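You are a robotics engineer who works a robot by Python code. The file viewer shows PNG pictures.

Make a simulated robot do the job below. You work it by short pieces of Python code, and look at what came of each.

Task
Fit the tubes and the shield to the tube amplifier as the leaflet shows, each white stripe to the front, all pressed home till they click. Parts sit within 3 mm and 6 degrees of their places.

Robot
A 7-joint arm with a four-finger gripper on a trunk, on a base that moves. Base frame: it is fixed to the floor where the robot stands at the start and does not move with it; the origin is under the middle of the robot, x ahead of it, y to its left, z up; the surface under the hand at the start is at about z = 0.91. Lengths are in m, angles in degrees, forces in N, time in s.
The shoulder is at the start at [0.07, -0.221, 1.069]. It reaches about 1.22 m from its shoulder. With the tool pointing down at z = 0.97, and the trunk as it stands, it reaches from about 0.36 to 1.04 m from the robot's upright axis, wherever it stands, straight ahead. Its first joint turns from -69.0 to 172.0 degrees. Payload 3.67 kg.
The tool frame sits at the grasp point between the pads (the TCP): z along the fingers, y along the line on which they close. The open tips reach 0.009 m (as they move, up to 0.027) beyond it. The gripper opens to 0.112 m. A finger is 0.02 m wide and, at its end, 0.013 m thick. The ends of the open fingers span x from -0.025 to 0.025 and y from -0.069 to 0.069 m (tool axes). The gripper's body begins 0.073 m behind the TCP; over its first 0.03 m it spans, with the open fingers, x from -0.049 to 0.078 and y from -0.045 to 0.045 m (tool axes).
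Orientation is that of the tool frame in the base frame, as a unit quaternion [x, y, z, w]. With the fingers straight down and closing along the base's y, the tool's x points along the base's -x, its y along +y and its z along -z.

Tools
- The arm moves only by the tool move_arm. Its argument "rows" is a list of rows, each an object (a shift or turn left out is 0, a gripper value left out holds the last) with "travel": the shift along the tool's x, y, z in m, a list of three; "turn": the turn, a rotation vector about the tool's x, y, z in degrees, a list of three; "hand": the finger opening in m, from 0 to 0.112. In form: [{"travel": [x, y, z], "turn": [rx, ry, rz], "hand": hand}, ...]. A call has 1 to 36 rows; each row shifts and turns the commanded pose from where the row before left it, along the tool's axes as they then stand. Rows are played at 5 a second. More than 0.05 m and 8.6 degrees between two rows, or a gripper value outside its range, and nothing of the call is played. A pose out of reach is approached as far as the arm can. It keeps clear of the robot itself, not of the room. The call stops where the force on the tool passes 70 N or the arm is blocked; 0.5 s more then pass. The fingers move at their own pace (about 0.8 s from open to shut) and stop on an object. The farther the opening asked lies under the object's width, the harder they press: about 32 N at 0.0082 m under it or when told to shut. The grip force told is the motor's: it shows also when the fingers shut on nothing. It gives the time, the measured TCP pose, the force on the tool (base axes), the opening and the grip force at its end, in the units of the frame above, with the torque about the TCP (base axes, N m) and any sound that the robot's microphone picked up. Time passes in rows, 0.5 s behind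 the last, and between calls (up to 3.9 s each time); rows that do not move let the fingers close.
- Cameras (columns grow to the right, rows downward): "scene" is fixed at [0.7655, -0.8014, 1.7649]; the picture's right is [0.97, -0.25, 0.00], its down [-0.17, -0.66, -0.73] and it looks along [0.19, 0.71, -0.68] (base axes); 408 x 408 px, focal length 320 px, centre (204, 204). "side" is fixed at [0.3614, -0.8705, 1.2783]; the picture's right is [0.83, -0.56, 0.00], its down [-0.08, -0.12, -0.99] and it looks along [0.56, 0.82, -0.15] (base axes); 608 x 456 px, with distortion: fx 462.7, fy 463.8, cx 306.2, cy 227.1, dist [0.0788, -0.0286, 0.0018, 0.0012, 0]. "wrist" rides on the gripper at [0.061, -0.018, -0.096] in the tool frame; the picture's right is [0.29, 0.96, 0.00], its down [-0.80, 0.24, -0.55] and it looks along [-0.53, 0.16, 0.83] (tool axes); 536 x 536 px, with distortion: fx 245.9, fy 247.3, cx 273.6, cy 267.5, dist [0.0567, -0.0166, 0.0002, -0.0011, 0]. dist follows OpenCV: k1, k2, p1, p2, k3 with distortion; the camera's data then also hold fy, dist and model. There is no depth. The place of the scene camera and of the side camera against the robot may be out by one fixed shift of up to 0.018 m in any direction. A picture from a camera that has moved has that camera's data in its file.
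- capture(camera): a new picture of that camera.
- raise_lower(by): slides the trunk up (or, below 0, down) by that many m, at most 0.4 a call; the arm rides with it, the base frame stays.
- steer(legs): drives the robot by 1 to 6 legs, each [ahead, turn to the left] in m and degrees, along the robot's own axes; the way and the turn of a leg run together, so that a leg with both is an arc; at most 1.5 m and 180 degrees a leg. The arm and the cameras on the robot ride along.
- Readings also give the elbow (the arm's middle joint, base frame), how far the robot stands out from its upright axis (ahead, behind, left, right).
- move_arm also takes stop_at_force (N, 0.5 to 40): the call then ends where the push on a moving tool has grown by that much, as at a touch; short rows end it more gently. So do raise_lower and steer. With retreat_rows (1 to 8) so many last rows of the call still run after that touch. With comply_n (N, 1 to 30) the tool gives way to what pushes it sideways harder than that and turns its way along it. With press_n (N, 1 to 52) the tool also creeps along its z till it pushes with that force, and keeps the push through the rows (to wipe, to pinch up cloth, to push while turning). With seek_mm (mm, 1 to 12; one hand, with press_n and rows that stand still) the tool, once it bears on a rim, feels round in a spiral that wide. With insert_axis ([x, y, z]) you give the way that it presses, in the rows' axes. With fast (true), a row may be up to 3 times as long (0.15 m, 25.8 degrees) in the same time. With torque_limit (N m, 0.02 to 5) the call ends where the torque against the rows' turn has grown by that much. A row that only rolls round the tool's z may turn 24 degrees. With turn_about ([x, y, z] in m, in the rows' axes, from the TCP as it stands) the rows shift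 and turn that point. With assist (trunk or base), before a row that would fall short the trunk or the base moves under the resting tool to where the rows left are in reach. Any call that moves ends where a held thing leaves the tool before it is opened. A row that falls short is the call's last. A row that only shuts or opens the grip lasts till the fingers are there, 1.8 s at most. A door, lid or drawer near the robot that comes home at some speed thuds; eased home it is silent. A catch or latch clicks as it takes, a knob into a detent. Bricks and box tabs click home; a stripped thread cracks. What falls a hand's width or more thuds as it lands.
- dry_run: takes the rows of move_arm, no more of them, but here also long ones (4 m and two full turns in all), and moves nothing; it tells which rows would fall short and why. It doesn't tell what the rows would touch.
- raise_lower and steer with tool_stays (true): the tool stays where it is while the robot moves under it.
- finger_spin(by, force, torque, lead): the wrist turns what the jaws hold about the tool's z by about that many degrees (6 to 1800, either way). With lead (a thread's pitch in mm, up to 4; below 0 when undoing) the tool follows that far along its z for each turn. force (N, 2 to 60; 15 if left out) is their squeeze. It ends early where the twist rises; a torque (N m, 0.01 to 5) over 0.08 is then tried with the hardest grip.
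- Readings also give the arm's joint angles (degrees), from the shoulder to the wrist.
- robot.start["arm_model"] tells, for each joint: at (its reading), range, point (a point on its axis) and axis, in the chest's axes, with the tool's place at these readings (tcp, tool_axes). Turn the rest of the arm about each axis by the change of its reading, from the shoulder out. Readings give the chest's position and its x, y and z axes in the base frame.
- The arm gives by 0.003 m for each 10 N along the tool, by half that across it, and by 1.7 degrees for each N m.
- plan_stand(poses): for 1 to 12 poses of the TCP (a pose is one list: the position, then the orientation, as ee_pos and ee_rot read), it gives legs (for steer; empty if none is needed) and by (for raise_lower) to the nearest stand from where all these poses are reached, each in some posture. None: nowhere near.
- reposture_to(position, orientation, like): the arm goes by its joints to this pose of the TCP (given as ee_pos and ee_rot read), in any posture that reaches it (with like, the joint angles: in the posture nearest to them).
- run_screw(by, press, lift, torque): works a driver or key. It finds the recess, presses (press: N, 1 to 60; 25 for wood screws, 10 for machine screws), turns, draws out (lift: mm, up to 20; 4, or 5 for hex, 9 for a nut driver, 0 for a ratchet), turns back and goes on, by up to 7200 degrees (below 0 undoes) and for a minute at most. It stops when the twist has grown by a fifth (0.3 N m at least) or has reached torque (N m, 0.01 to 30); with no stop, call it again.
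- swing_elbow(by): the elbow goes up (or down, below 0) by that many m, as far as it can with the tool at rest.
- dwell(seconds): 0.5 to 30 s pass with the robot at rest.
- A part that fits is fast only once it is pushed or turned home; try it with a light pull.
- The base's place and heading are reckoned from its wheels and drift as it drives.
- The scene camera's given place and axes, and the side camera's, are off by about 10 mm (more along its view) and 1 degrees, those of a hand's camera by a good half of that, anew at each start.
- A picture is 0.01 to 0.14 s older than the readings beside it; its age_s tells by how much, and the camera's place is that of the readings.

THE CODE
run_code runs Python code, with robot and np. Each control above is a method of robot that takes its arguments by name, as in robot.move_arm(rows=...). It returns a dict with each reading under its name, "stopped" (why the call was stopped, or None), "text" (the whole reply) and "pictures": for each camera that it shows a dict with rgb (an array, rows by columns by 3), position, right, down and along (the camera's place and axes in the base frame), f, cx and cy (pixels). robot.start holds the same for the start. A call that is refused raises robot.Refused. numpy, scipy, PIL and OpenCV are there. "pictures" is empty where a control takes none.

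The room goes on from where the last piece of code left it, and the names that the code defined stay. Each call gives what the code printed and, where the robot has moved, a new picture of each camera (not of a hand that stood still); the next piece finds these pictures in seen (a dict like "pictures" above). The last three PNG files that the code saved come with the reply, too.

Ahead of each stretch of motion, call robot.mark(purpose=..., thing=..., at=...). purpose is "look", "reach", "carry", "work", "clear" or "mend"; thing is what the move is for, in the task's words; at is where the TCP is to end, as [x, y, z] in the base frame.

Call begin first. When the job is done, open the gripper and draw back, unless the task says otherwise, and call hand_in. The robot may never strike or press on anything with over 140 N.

Request:
begin()

```text
The code runs in /workdir/runs/start0.
time: 0.0
ee_pos: [0.6795, -0.2797, 1.2855]
ee_rot: [0.0, 1.0, 0.001, -0.001]
contact_force: [0.0, 0.1, 0.1]
moment: [-0.03, -0.01, 0.01]
gripper_width: 0.112
finger_force: 0.0
joint angles: [169.3, 2.0, -4.4, 91.2, -1.2, -78.0, -4.4]
elbow: [0.2021, -0.2451, 1.5742]
trunk travel left (down, up): [-0.517, 0.323]
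robot x, y, heading: [0.0012, 0.0007, 0.3]
stands out: [0.728, 0.28, 0.3, 0.359]
chest position: [0.0015, -0.0003, 1.0688]
chest axes: [[1.0, 0.0, -0.0001], [0.0, 1.0, 0.0003], [0.0001, -0.0003, 1.0]]
at 0 s; pictures: scene, wrist, side
```

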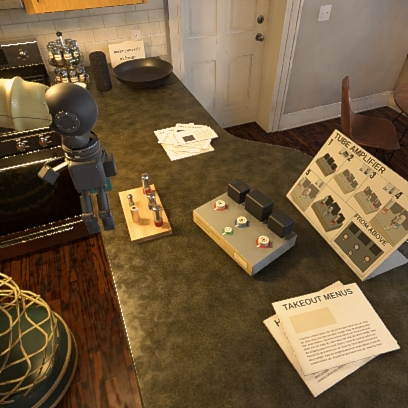

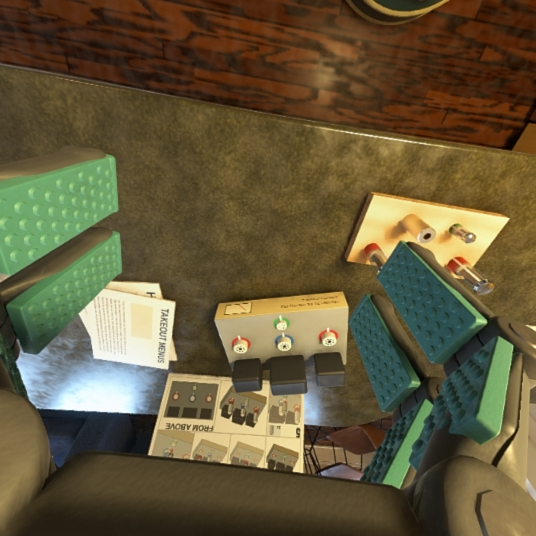

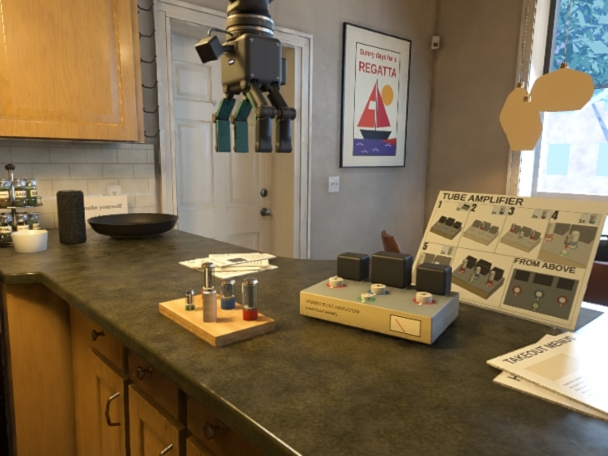

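```python
from PIL import Image
import cv2, os
print(os.getcwd())
print({k:(v if k not in('pictures',) else None) for k,v in robot.start.items()})
P=robot.start['pictures']
for c in P: print(c,{k:v for k,v in P[c].items() if k!='rgb'})
def crop(pic,box,s,name):
    im=Image.fromarray(pic['rgb'] if isinstance(pic,dict) else pic).crop(box)
    im=im.resize((int(im.width*s),int(im.height*s)),Image.LANCZOS); im.save(name)
crop(P['side'],(410,180,608,340),6,'a.png')
crop(P['scene'],(280,120,408,290),6,'b.png')
crop(P['wrist'],(140,280,360,480),5,'c.png')
```

```text
/workdir/runs/start0
{'stopped': None, 'text': 'time: 0.0\nee_pos: [0.6795, -0.2797, 1.2855]\nee_rot: [0.0, 1.0, 0.001, -0.001]\ncontact_force: [0.0, 0.1, 0.1]\nmoment: [-0.03, -0.01, 0.01]\ngripper_width: 0.112\nfinger_force: 0.0\njoint angles: [169.3, 2.0, -4.4, 91.2, -1.2, -78.0, -4.4]\nelbow: [0.2021, -0.2451, 1.5742]\ntrunk travel left (down, up): [-0.517, 0.323]\nrobot x, y, heading: [0.0012, 0.0007, 0.3]\nstands out: [0.728, 0.28, 0.3, 0.359]\nchest position: [0.0015, -0.0003, 1.0688]\nchest axes: [[1.0, 0.0, -0.0001], [0.0, 1.0, 0.0003], [0.0001, -0.0003, 1.0]]', 'time': 0.0, 'ee_pos': [0.6795, -0.2797, 1.2855], 'ee_rot': [0.0, 1.0, 0.001, -0.001], 'contact_force': [0.0, 0.1, 0.1], 'moment': [-0.03, -0.01, 0.01], 'gripper_width': 0.112, 'finger_force': 0.0, 'joint angles': [169.3, 2.0, -4.4, 91.2, -1.2, -78.0, -4.4], 'elbow': [0.2021, -0.2451, 1.5742], 'trunk travel left (down, up)': [-0.517, 0.323], 'robot x, y, heading': [0.0012, 0.0007, 0.3], 'stands out': [0.728, 0.28, 0.3, 0.359], 'chest position': [0.0015, -0.0003, 1.0688], 'chest axes': [[1.0, 0.0, -0.0001], [0.0, 1.0, 0.0003], [0.0001, -0.0003, 1.0]], 'pictures': None, 'arm_model': {'at': [169.25, 1.98, -4.39, 91.16, -1.16, -77.96, -4.43], 'range':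 [[-66.0, 170.0], [-23.0, 147.0], [-147.0, 147.0], [2.0, 144.0], [-164.0, 164.0], [-115.0, 115.0], [-172.0, 172.0]], 'point': [[0.0699, -0.1358, 0.0001], [0.0699, -0.2212, 0.0002], [0.0989, -0.2265, 0.1533], [0.2025, -0.2418, 0.5039], [0.3598, -0.2547, 0.5076], [0.6781, -0.2794, 0.4396], [0.6781, -0.2795, 0.3846]], 'axis': [[0.0, -1.0, 0.0003], [0.9825, -0.0001, -0.1864], [0.1863, -0.0342, 0.9819], [0.0816, 0.9965, 0.0193], [0.9751, -0.0758, -0.2083], [-0.0774, -0.997, 0.0004], [0.0002, -0.0005, -1.0]], 'slides': [False, False, False, False, False, False, False], 'tcp': [0.6782, -0.2795, 0.2181], 'tool_axes': [[-1.0, 0.0002, -0.0002], [0.0002, 1.0, -0.0005], [0.0002, -0.0005, -1.0]]}}
scene {'position': array([ 0.7655, -0.8014,  1.7649]), 'right': array([ 0.967 , -0.2547,  0.    ]), 'down': array([-0.1733, -0.6578, -0.733 ]), 'along': array([ 0.1867,  0.7088, -0.6802]), 'f': 319.6, 'cx': 204.0, 'cy': 204.0, 'age_s': 0.027}
wrist {'position': array([ 0.6175, -0.2981,  1.3835]), 'right': array([-2.872e-01,  9.579e-01, -6.000e-04]), 'down': array([0.797 , 0.2393, 0.5546]), 'along': array([ 0.5313,  0.1587, -0.8321]), 'f': 245.9, 'cx': 273.6, 'cy': 267.5, 'fy': 247.3, 'dist': array([ 0.0567, -0.0166,  0.0002, -0.0011,  0.    ]), 'model': 'radial', 'age_s': 0.039}
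side {'position': array([ 0.3614, -0.8705,  1.2783]), 'right': array([ 0.8251, -0.565 ,  0.    ]), 'down': array([-0.0845, -0.1234, -0.9887]), 'along': array([ 0.5587,  0.8158, -0.1496]), 'f': 462.7, 'cx': 306.2, 'cy': 227.1, 'fy': 463.8, 'dist': array([ 0.0788, -0.0286,  0.0018,  0.0012,  0.    ]), 'model': 'radial', 'age_s': 0.032}
at 0 s; pictures: a.png, b.png, c.png
```

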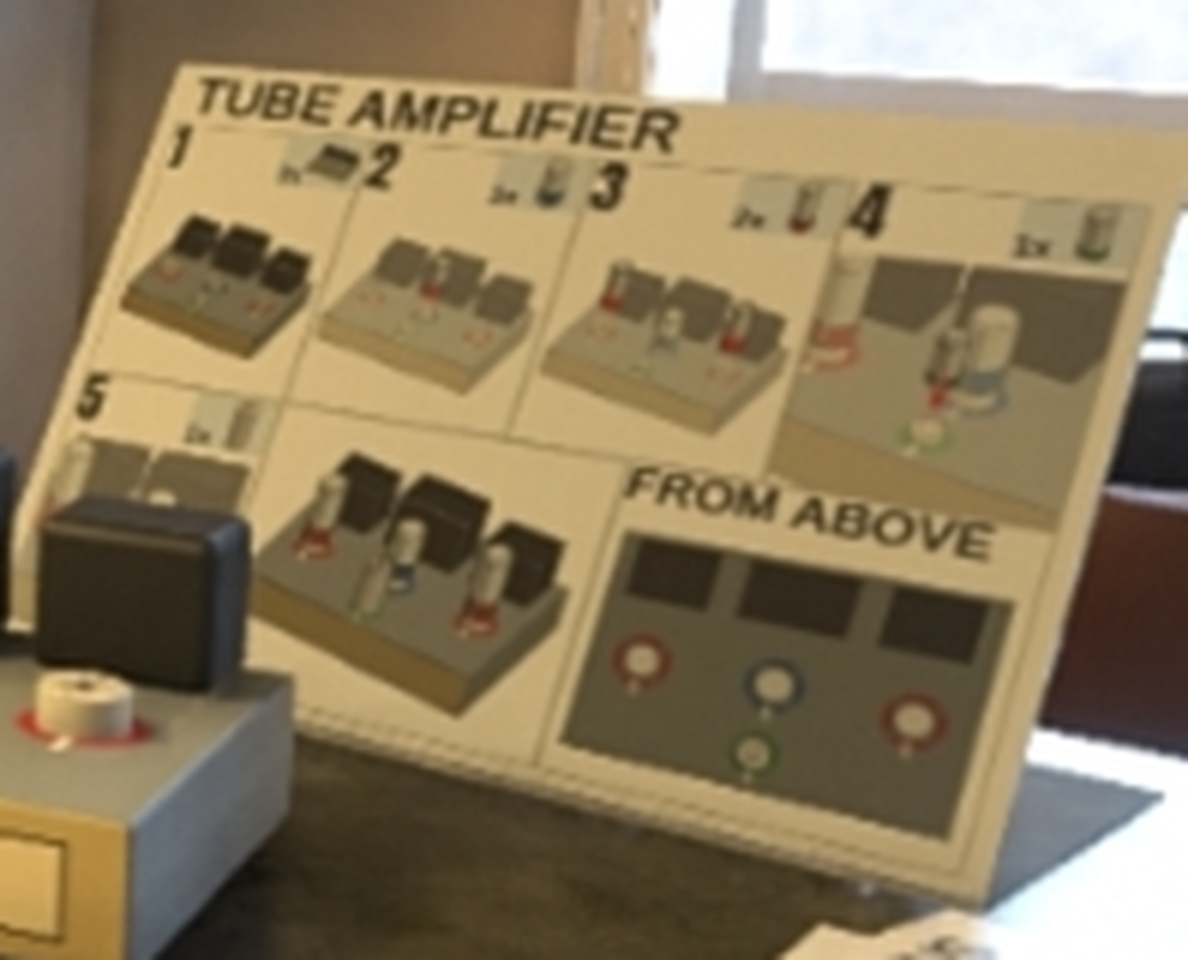

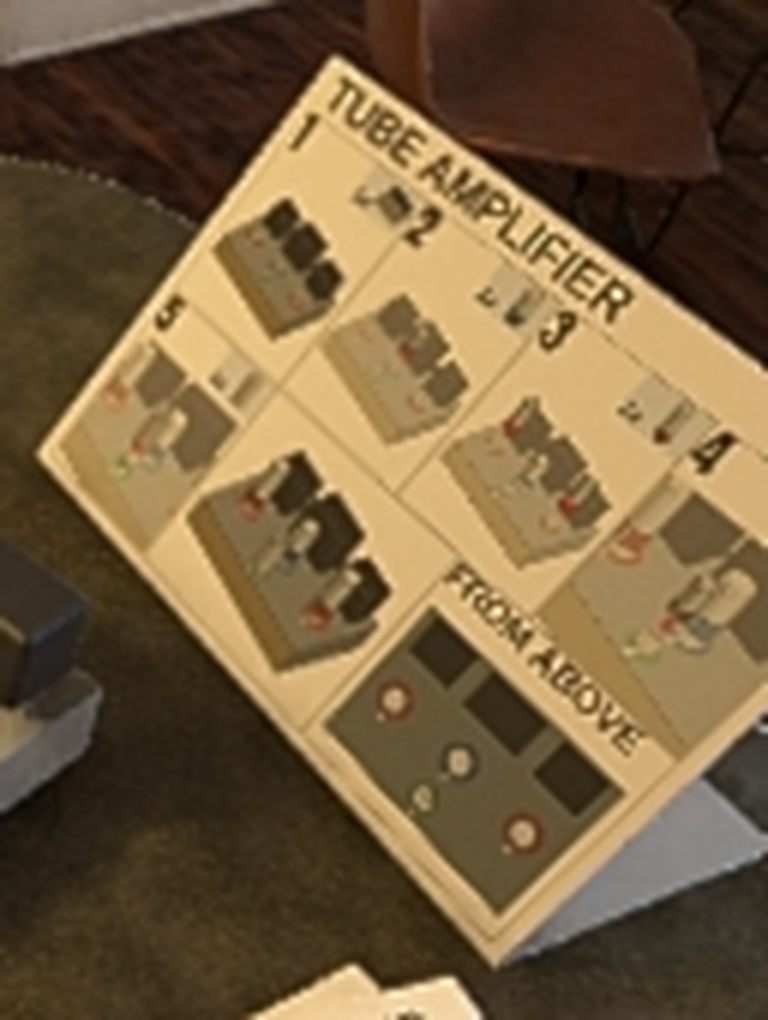

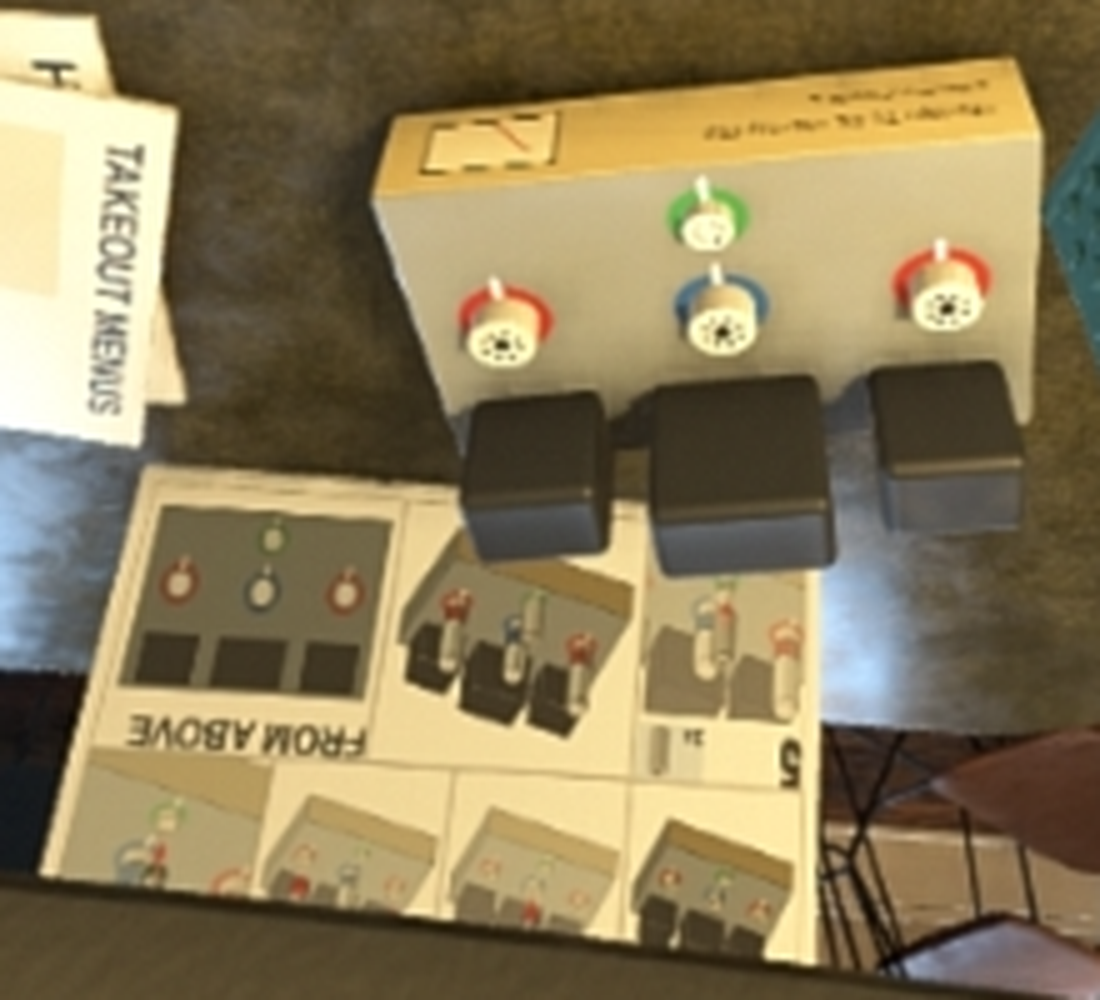

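```python
def cap(cam,n=6):
    ims=[]
    for i in range(n):
        r=robot.capture(camera=cam); p=r['pictures'][cam]; ims.append(p['rgb'].astype(float))
    p=dict(p); p['rgb']=np.clip(np.mean(ims,0)+0.5,0,255).astype(np.uint8); p['t']=r.get('time')
    return p
S0=cap('side'); C0=cap('scene'); W0=cap('wrist')
print(S0['t'],W0['t'])
crop(S0,(150,245,290,355),8,'a.png')
crop(C0,(105,160,185,250),11,'b.png')
crop(W0,(340,180,520,310),6,'c.png')
```

```text
None None
at 0 s; pictures: a.png, b.png, c.png
```

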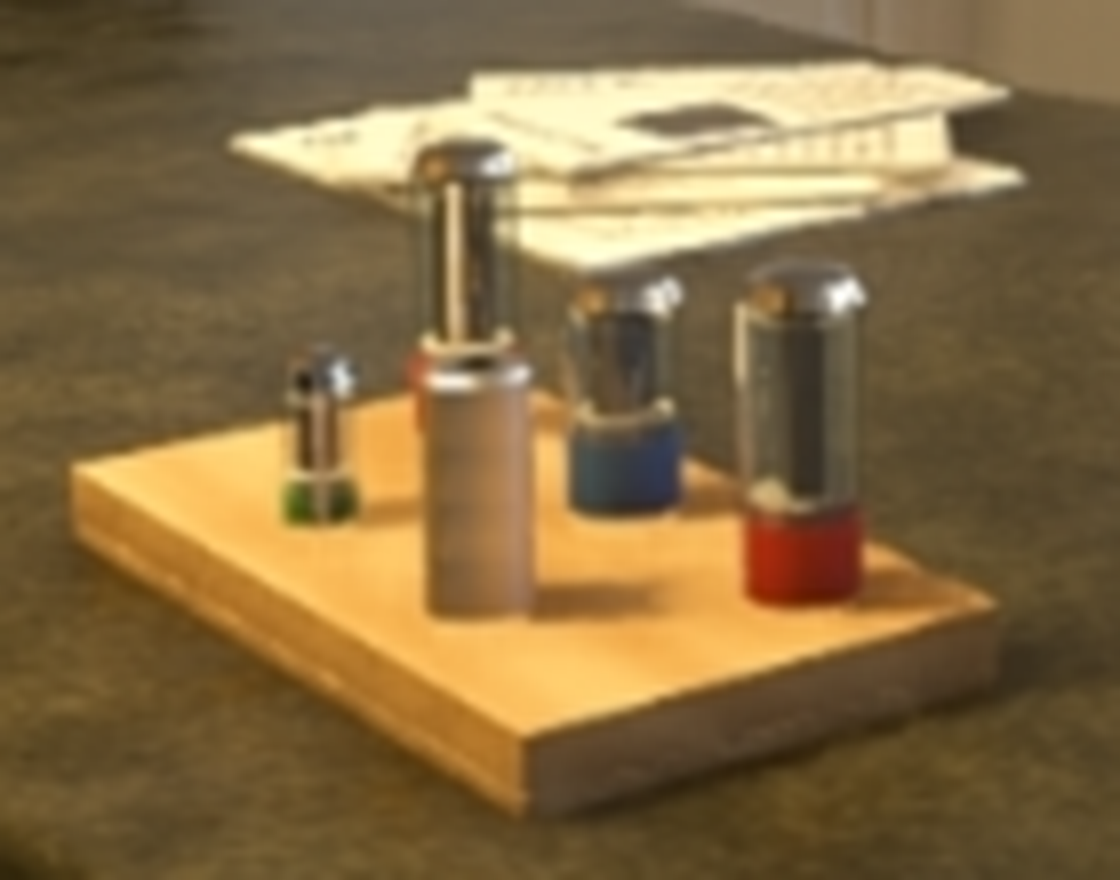

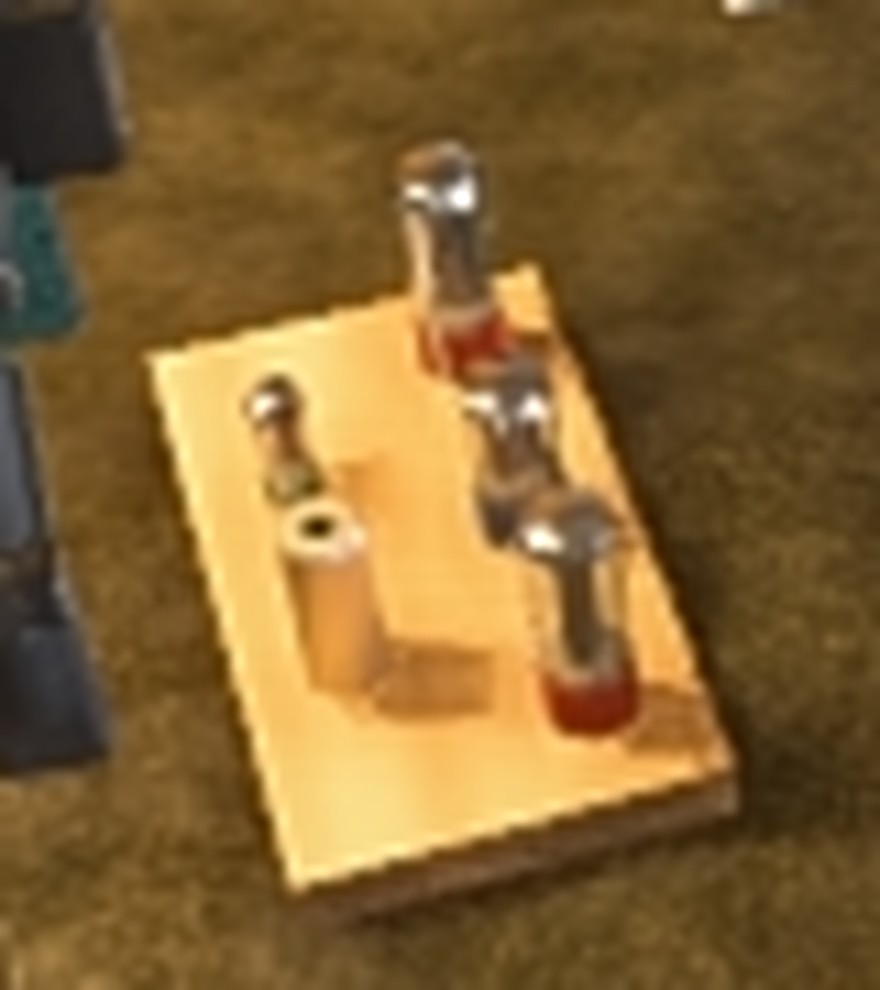

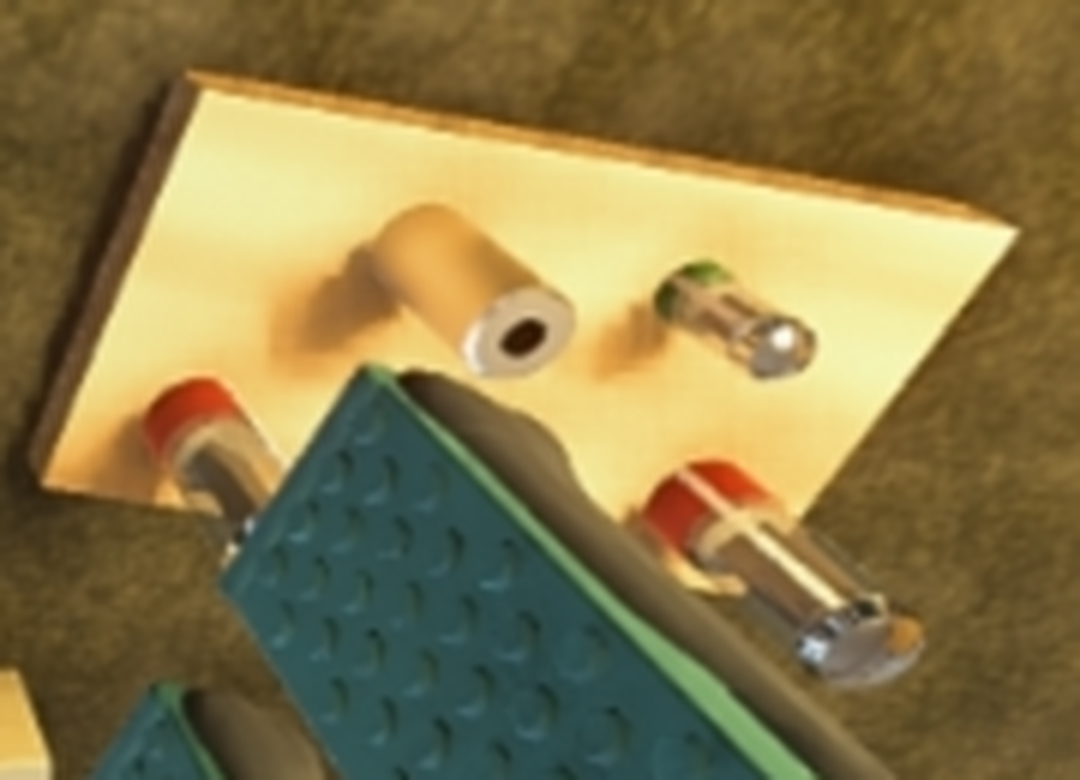

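```python
crop(S0,(290,240,470,355),7,'a.png')
crop(C0,(185,170,305,285),9,'b.png')
crop(W0,(205,280,360,400),8,'c.png')
```

```text
at 0 s; pictures: a.png, b.png, c.png
```

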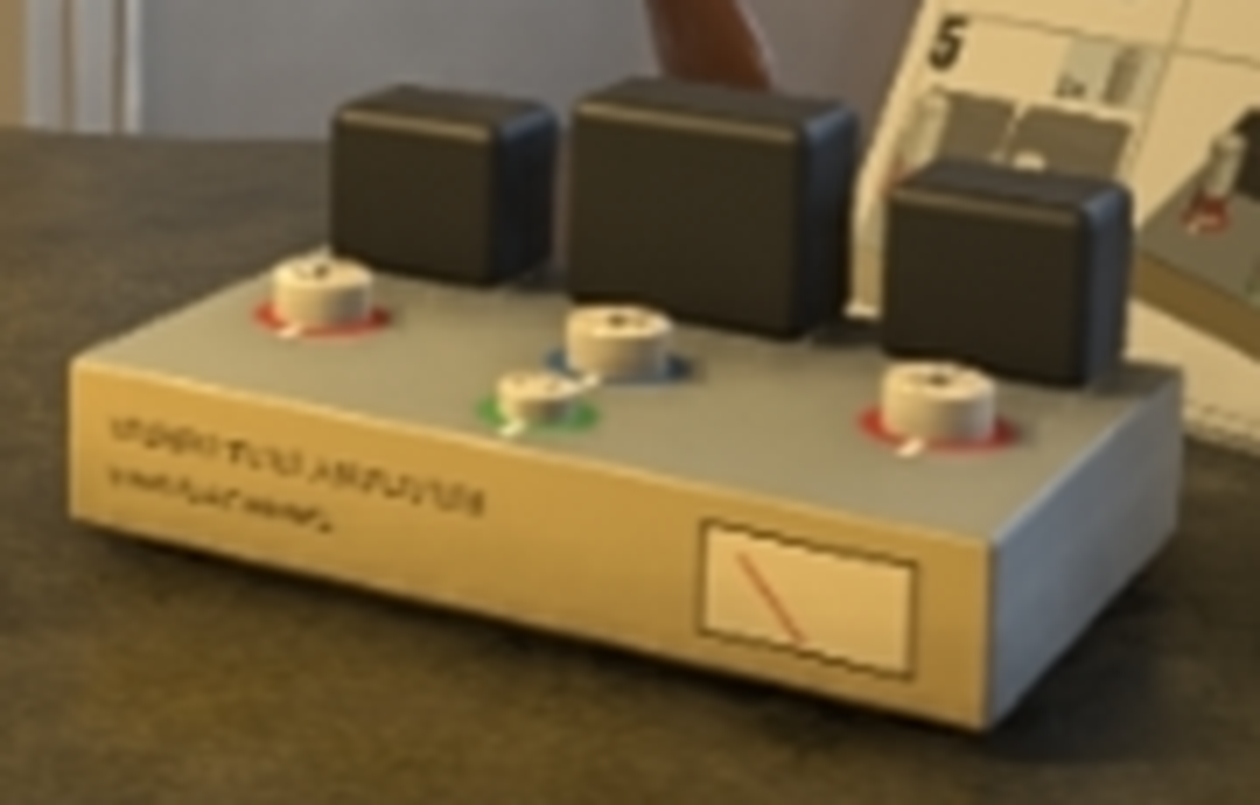

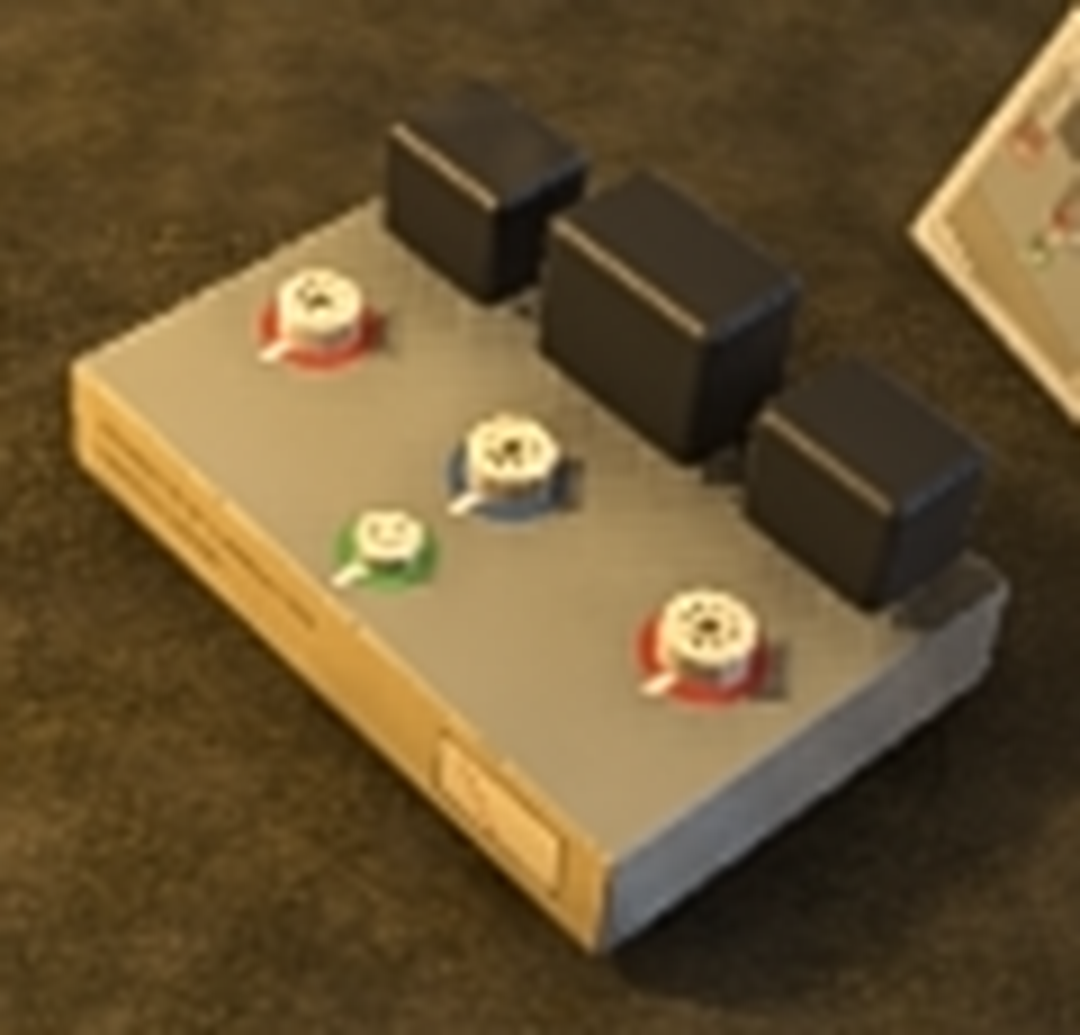

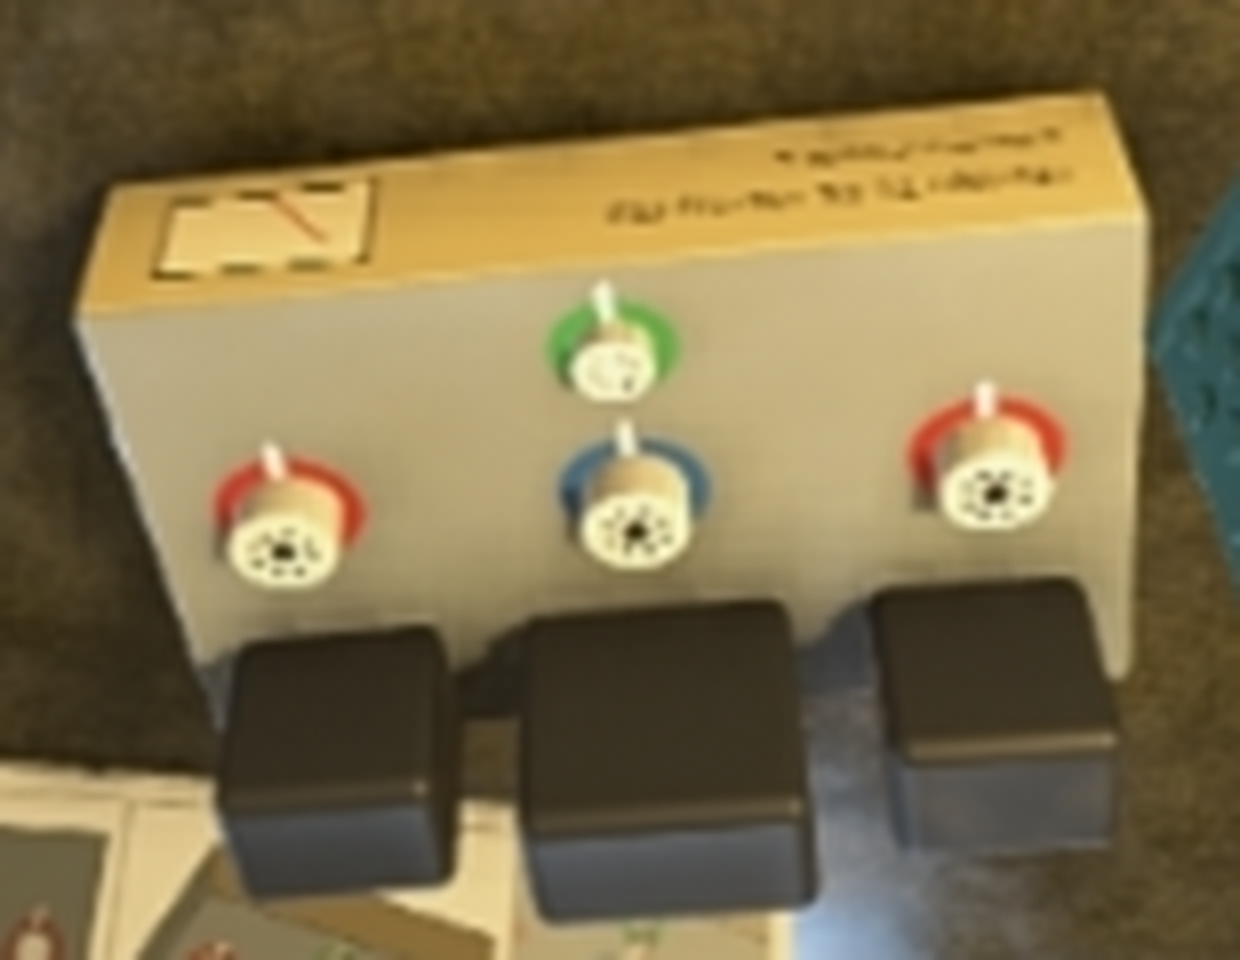

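```python
from scipy.spatial.transform import Rotation as Rot
from scipy.optimize import least_squares
np.set_printoptions(precision=4,suppress=True,linewidth=160)
def camR(p): return np.stack([p['right'],p['down'],p['along']],1)
def orth(M):
    u,s,vt=np.linalg.svd(M); return u@vt
def intr(p): return p['f'],p.get('fy',p['f']),p['cx'],p['cy'],np.array(p.get('dist',np.zeros(5)),float)
def projc(p,Xc):
    fx,fy,cx,cy,d=intr(p); Xc=np.asarray(Xc)
    x=Xc[...,0]/Xc[...,2]; y=Xc[...,1]/Xc[...,2]; r2=x*x+y*y
    k=1+d[0]*r2+d[1]*r2**2+d[4]*r2**3
    xd=x*k+2*d[2]*x*y+d[3]*(r2+2*x*x); yd=y*k+d[2]*(r2+2*y*y)+2*d[3]*x*y
    return np.stack([fx*xd+cx,fy*yd+cy],-1)
def proj(p,X): return projc(p,(np.asarray(X)-p['position'])@orth(camR(p)))
def rayc(p,uv):
    fx,fy,cx,cy,d=intr(p)
    K=np.array([[fx,0,cx],[0,fy,cy],[0,0,1]])
    q=cv2.undistortPointsIter(np.array(uv,float).reshape(-1,1,2),K,d,None,None,(3,50,1e-9)).reshape(-1,2)
    v=np.c_[q,np.ones(len(q))]; v/=np.linalg.norm(v,axis=1)[:,None]
    return v if np.ndim(uv)>1 else v[0]
def ray(p,uv): return rayc(p,uv)@orth(camR(p)).T
def onz(p,uv,z):
    r=ray(p,uv); o=p['position']
    return o+r*((z-o[2])/r[...,2])[...,None]
def tri(obs):
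    A=np.zeros((3,3));b=np.zeros(3)
    for p,uv in obs:
        r=ray(p,uv);M=np.eye(3)-np.outer(r,r);A+=M;b+=M@p['position']
    X=np.linalg.solve(A,b); return X,[np.round(proj(p,X)-uv,1) for p,uv in obs]
def cc(x0,y0,s): return lambda X,Y: np.array([x0+X/s,y0+Y/s])
sa=cc(290,240,7);ca=cc(185,170,9);wa=cc(205,280,8)
st=cc(150,245,8);ct=cc(105,160,11);wt=cc(340,180,6)
OBS={
'sRL':dict(S0=sa(321,271),C0=ca(319,299),W0=wa(995,493)),
'sB':dict(S0=sa(620,320),C0=ca(512,448),W0=wa(636,531)),
'sRR':dict(S0=sa(938,379),C0=ca(709,626),W0=wa(283,551)),
'sG':dict(S0=sa(535,384),C0=ca(389,533),W0=wa(612,372)),
'aFLt':dict(S0=sa(72,362),C0=ca(73,368),W0=wa(1147,217)),
'aFRt':dict(S0=sa(992,543),C0=ca(610,865),W0=wa(76,320)),
'aFLb':dict(S0=sa(72,517),C0=ca(80,460),W0=wa(1103,92)),
'aFRb':dict(S0=sa(987,730),C0=ca(598,955),W0=wa(112,187)),
'aBRt':dict(S0=sa(1182,370),C0=ca(1008,585)),
'tFL':dict(S0=st(72,468),C0=ct(146,357),W0=wt(1020,231)),
'tFR':dict(S0=st(527,740),C0=ct(291,892),W0=wt(201,89)),
'tBR':dict(S0=st(998,601),C0=ct(735,762),W0=wt(42,487)),
'shT':dict(S0=st(478,365),C0=ct(319,527),W0=wt(522,337)),
}
PIC=dict(S0=S0,C0=C0,W0=W0)
for k,o in OBS.items():
    print(k,*tri([(PIC[c],uv) for c,uv in o.items()]))
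```

```text
sRL [ 1.0288 -0.0276  0.9964] [array([ 1.6, -1.8]), array([-0. ,  3.3]), array([4.2, 1.8])]
sB [ 1.0738 -0.1247  0.9969] [array([ 1.4, -2.7]), array([0. , 3.6]), array([3.8, 1.3])]
sRR [ 1.1098 -0.2243  0.998 ] [array([ 1.4, -3.5]), array([-0.1,  3.9]), array([3.8, 0.9])]
sG [ 1.0174 -0.1493  0.9916] [array([ 2. , -2.9]), array([-0.3,  3.9]), array([4.4, 1.5])]
aFLt [ 0.9308 -0.0219  0.9787] [array([ 1.7, -1.5]), array([-0.2,  3.1]), array([4.3, 1.9])]
aFRt [ 1.0458 -0.2999  0.983 ] [array([ 1.4, -4.5]), array([-0. ,  4.1]), array([4.2, 0.2])]
aFLb [ 0.9312 -0.0215  0.926 ] [array([ 1.7, -1.3]), array([-0.5,  3.1]), array([3.9, 2.3])]
aFRb [ 1.0466 -0.2995  0.9292] [array([ 1.4, -4.2]), array([-0.3,  4.4]), array([3.9, 0.9])]
aBRt [ 1.2464 -0.1993  0.9665] [array([-1.9, -0.8]), array([1. , 0.9])]
tFL [0.6759 0.1971 0.9363] [array([1.1, 0.4]), array([-1.1,  2.9]), array([5.5, 4.9])]
tFR [ 0.7027 -0.0743  0.9405] [array([ 2.3, -1.8]), array([-1.3,  4. ]), array([5.4, 3.5])]
tBR [ 0.844  -0.0558  0.94  ] [array([ 2.1, -1.7]), array([-0.8,  3.8]), array([4.9, 2.8])]
shT [0.7302 0.0194 1.0023] [array([ 1.7, -0.3]), array([-1.1,  3.4]), array([6. , 4.5])]
at 0 s; pictures: none, as the robot has not moved
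```

```python
for uv in [(0,65),(130,91),(270,117),(400,137),(530,154)]: print('edge W',onz(W0,np.array(uv,float),0.91))
for uv in [(102,240),(120,315),(142,405)]: print('edge C',onz(C0,np.array(uv,float),0.91))
OBS.update({
'RfT':dict(S0=st(466,150),C0=ct(441,168),W0=wt(868,655)),
'GT':dict(S0=st(318,352),C0=ct(274,392),W0=wt(789,353)),
'BT':dict(S0=st(622,278),C0=ct(511,385)),
'RnT':dict(S0=st(801,270),C0=ct(568,515)),
})
for k in ['RfT','GT','BT','RnT']:
    print(k,*tri([(PIC[c],uv) for c,uv in OBS[k].items()]))
def Ryaw(a): return Rot.from_euler('z',a,degrees=True)*Rot.from_quat([0,1,0,0])
poses=[[1.11,-0.224,1.04,*Ryaw(22).as_quat()],[1.11,-0.224,1.2,*Ryaw(22).as_quat()],[1.03,-0.03,1.04,*Ryaw(22).as_quat()],[0.71,0.11,0.96,*Ryaw(70).as_quat()],[0.78,0.16,0.99,*Ryaw(54).as_quat()],[0.80,-0.02,0.99,*Ryaw(-35).as_quat()]]
print(robot.plan_stand(poses=[[float(x) for x in p] for p in poses])['text'])
crop(S0,(185,0,305,165),7,'a.png')
crop(C0,(0,60,140,408),3,'b.png')
crop(W0,(0,0,536,536),2,'c.png')
```

```text
edge W [ 0.6975 -0.688   0.91  ]
edge W [ 0.6735 -0.5109  0.91  ]
edge W [ 0.6414 -0.2972  0.91  ]
edge W [ 0.6074 -0.0793  0.91  ]
edge W [0.5701 0.1473 0.91  ]
edge C [0.607  0.0011 0.91  ]
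edge C [ 0.6488 -0.3009  0.91  ]
edge C [ 0.6832 -0.5433  0.91  ]
RfT [0.7902 0.1728 1.0196] [array([1.1, 0.8]), array([-0.7,  2.5]), array([5.7, 4.7])]
GT [0.7203 0.112  0.9835] [array([1.3, 0.5]), array([-1.4,  2.8]), array([5. , 5.3])]
BT [0.803  0.0955 0.9965] [array([0.3, 0.1]), array([-0.2, -0.1])]
RnT [0.8116 0.0028 1.0186] [array([-0.3, -0.2]), array([0.2, 0.1])]
legs: [[0.3, 0.0]]
by: 0.0
at 0 s; pictures: scene, wrist, side, a.png, b.png, c.png
```

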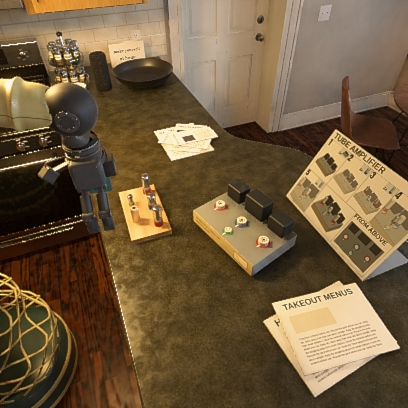

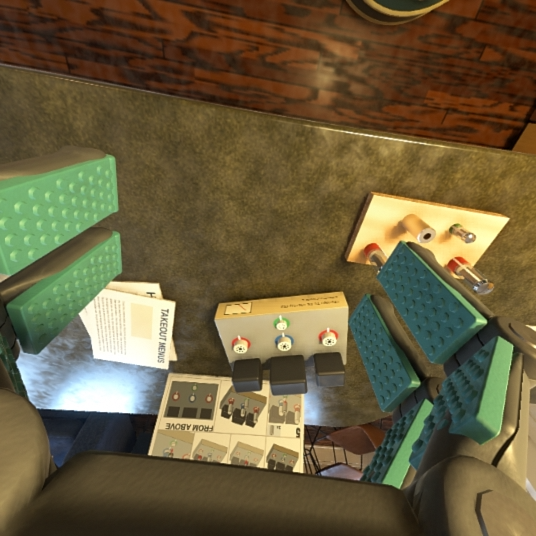

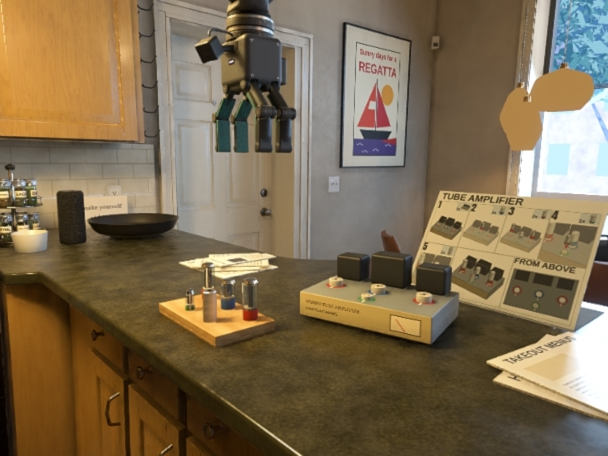

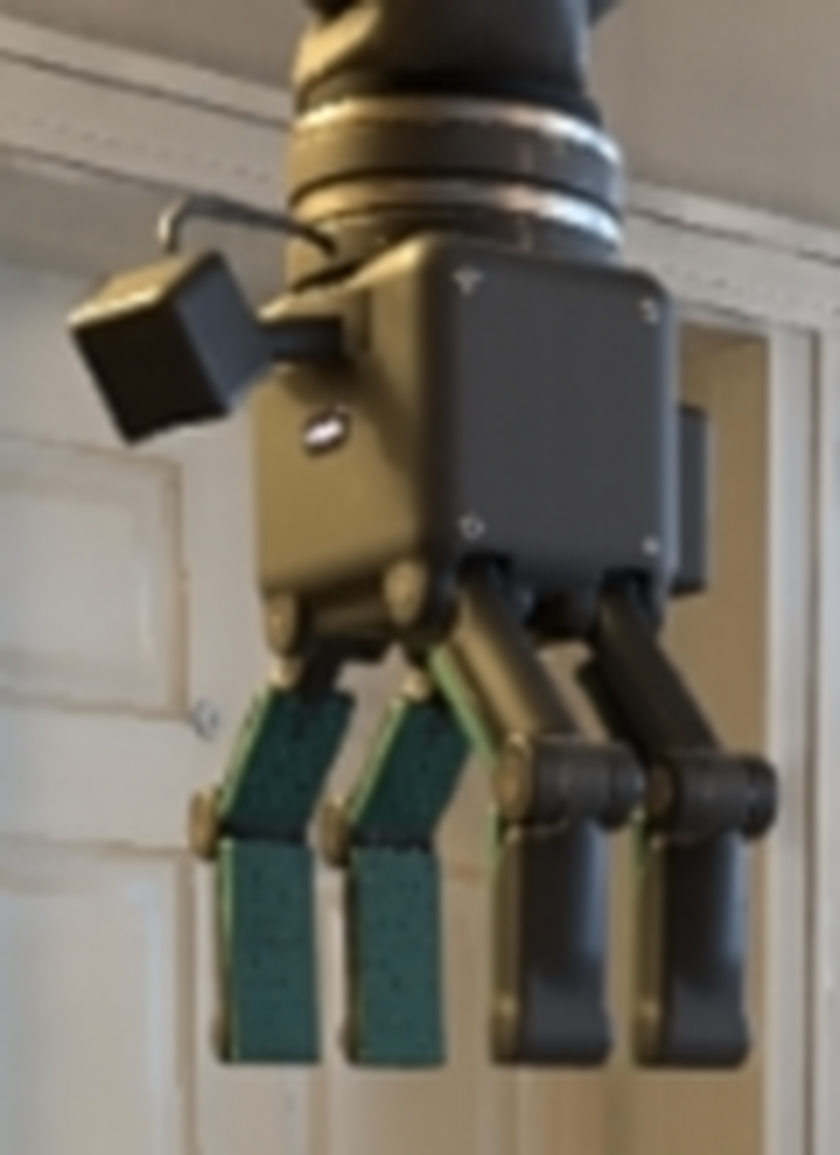

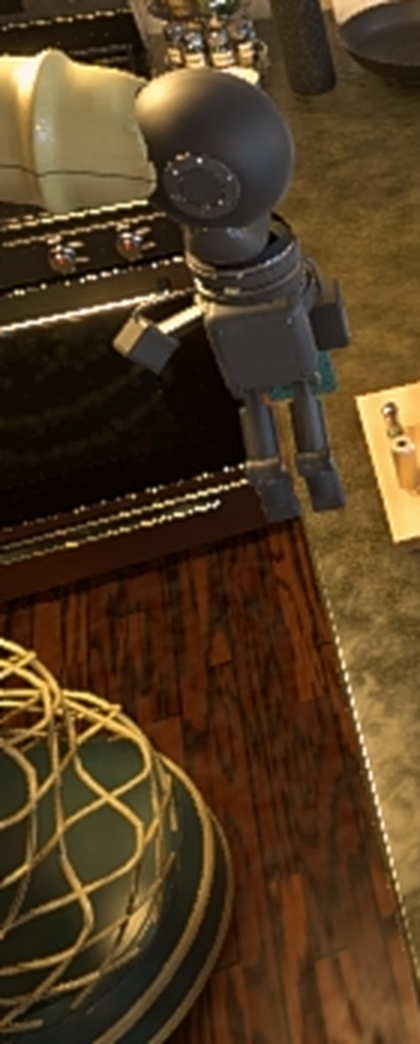

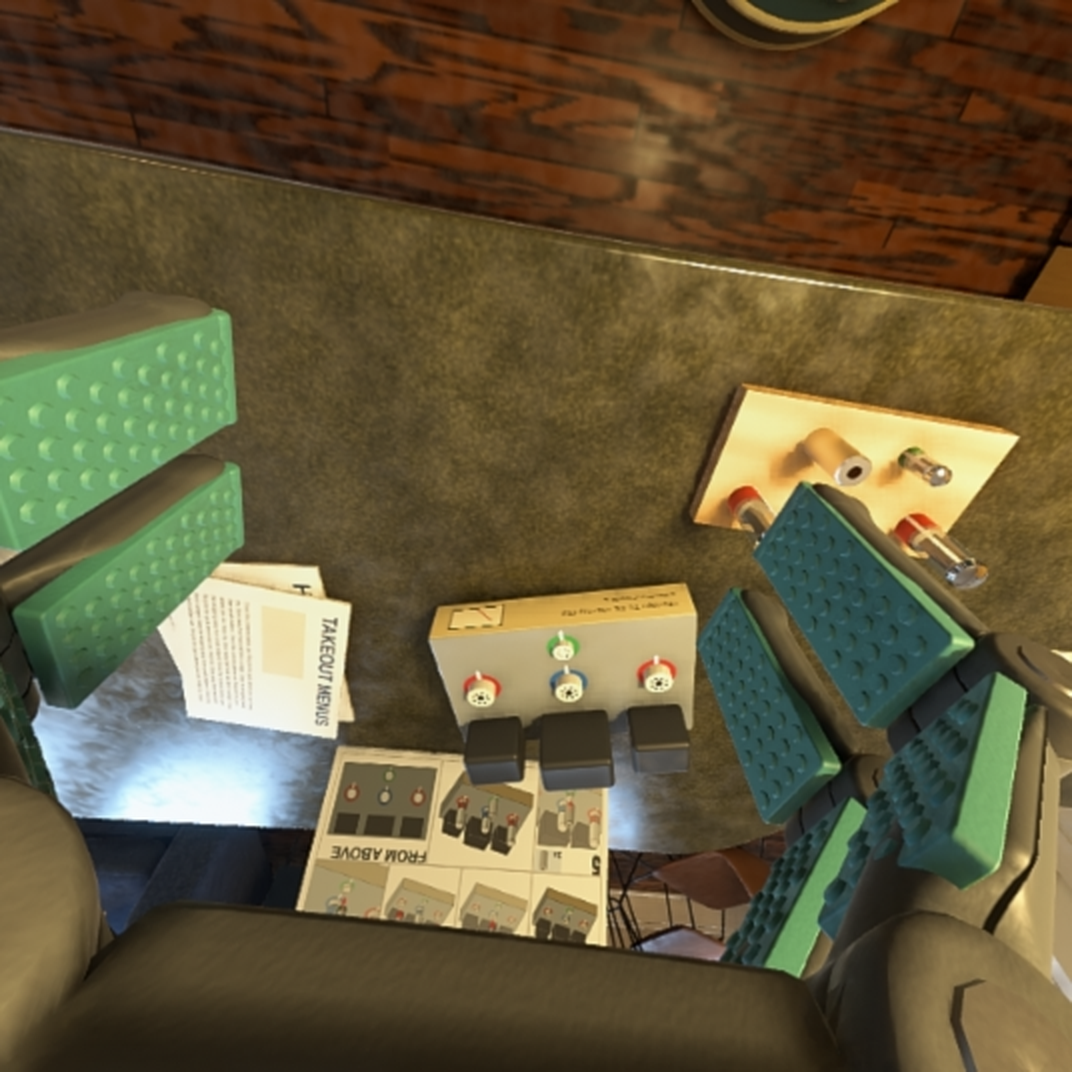

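```python
from scipy.spatial.transform import Slerp
ST=dict(robot.start)
def pose(st=None):
    st=st or ST; return np.array(st['ee_pos']),Rot.from_quat(st['ee_rot'])
def mkrows(p0,R0,pts):
    rows=[];p,R=p0,R0
    for q in pts:
        row=dict(travel=[float(x) for x in R.inv().apply(np.array(q[0])-p)],turn=[float(x) for x in (R.inv()*q[1]).as_rotvec(degrees=True)])
        if len(q)>2 and q[2] is not None: row['hand']=float(q[2])
        rows.append(row);p,R=np.array(q[0]),q[1]
    return rows
p0,R0=pose()
for dx in (0.18,0.22):
    d=np.array([dx,0,0])
    pts=[([0.8,0.09,1.1],-40),([0.8,0.09,0.97],-40),([0.8,0.09,1.13],-40),([1.11,-0.224,1.18],22),([1.11,-0.224,1.03],22),([1.11,-0.224,1.18],22),([0.71,0.11,1.1],75),([0.71,0.11,0.96],75),([0.78,0.17,1.1],54),([1.03,-0.03,1.18],22),([1.03,-0.03,1.03],22)]
    r=robot.dry_run(rows=mkrows(p0,R0,[(np.array(a)-d,Ryaw(b)) for a,b in pts])); print(dx,r['text'])
```

```text
0.18 every row is in reach
0.22 every row is in reach
at 0 s; pictures: scene, wrist, side
```

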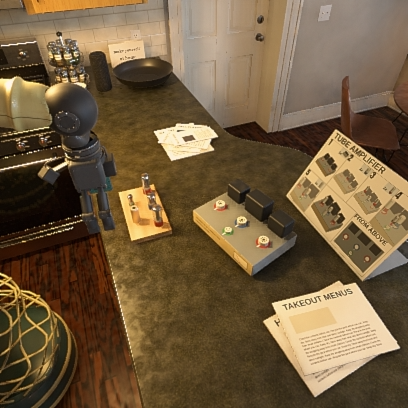

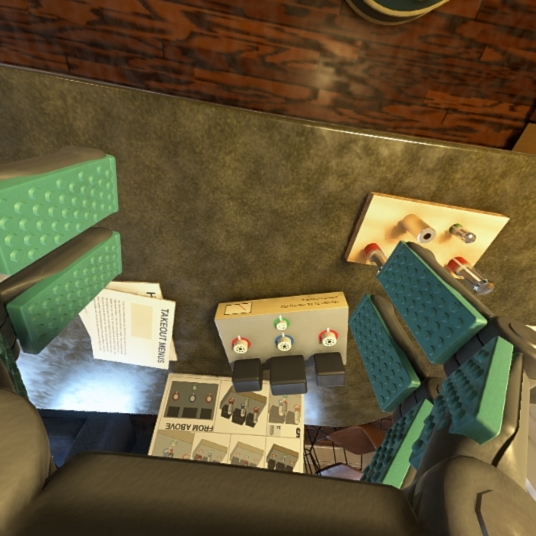

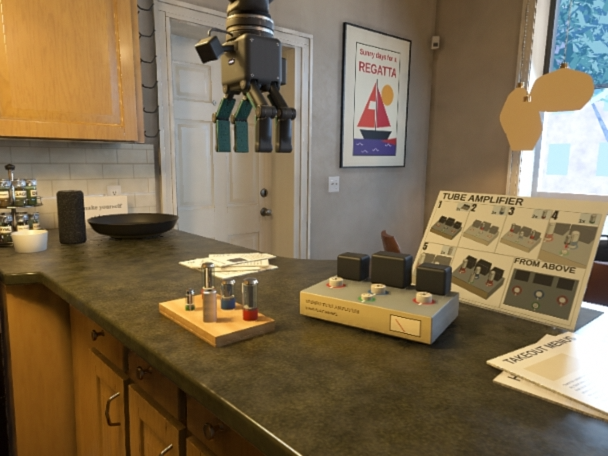

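```python
POSE={'W0':pose()}
def show(r,full=False):
    global ST
    ST=r
    if full: print(r['text'])
    else:
        skip=('elbow','trunk travel','stands out','chest axes')
        print(' | '.join(l for l in r['text'].split('\n') if not l.startswith(skip)))
    return r
robot.mark(purpose='reach',thing='blue tube',at=[0.88,-0.28,1.285])
show(robot.steer(legs=[[0.2,0]]),True)
def snap(i,n=5):
    for c,cam in (('W','wrist'),('S','side'),('C','scene')):
        PIC[c+str(i)]=cap(cam,n)
    POSE['W'+str(i)]=pose()
snap(1)
```

```text
time: 2.1
ee_pos: [0.8738, -0.2816, 1.2881]
ee_rot: [0.002, 1.0, 0.0, 0.0]
contact_force: [-0.3, 0.0, 0.4]
moment: [-0.01, 0.0, 0.0]
gripper_width: 0.112
finger_force: 0.1
joint angles: [169.2, 2.0, -4.4, 91.1, -1.1, -78.0, -4.4]
elbow: [0.3972, -0.2407, 1.5736]
trunk travel left (down, up): [-0.517, 0.323]
robot x, y, heading: [0.1966, -0.0015, -0.2]
stands out: [0.727, 0.28, 0.3, 0.358]
chest position: [0.196, -0.0004, 1.0692]
chest axes: [[1.0, -0.0025, 0.0003], [0.0025, 1.0, 0.0002], [-0.0003, -0.0002, 1.0]]
at 2 s; pictures: scene, wrist, side
```

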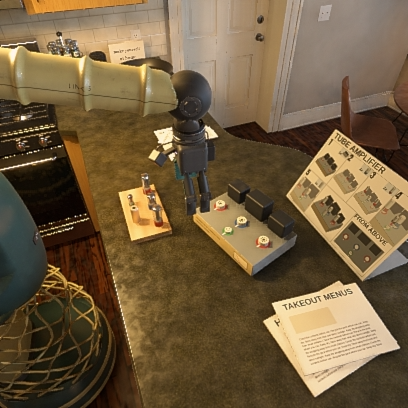

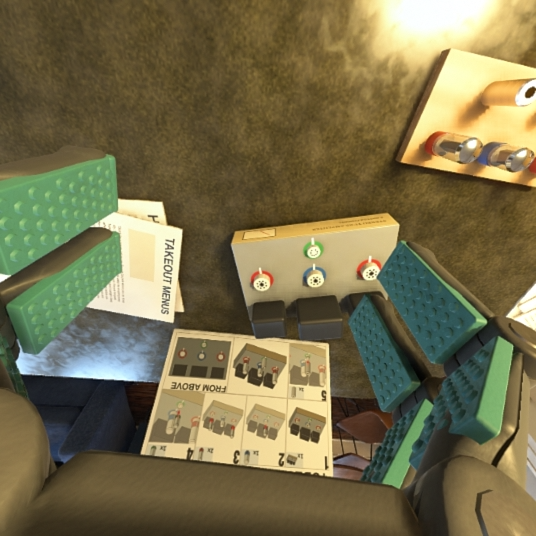

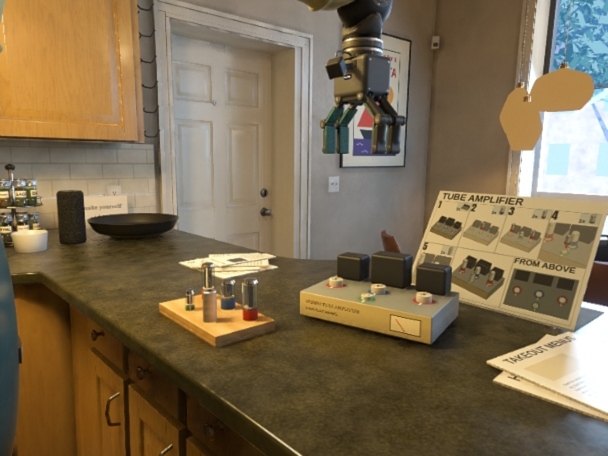

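```python
W1=PIC['W1']
for k in ['W0','W1']:
    p=PIC[k];t,R=POSE[k]
    print(p['position'],R.inv().apply(p['position']-t),(R.as_matrix().T@camR(p)).T.ravel())
im=Image.fromarray(W1['rgb']).crop((130,320,345,485)).rotate(180).resize((1290,990),Image.LANCZOS);im.save('a.png')
crop(W1,(390,40,536,195),7,'b.png')
crop(W1,(225,205,405,345),7,'c.png')
```

```text
[ 0.6175 -0.2981  1.3835] [ 0.0622 -0.0182 -0.0979] [ 0.2872  0.9579  0.0031 -0.7959  0.2404 -0.5557 -0.533   0.157   0.8314]
[ 0.8127 -0.2995  1.3835] [ 0.061  -0.0181 -0.0954] [ 0.2892  0.9573  0.0016 -0.7967  0.2417 -0.5539 -0.5306  0.1589  0.8326]
at 2 s; pictures: a.png, b.png, c.png
```

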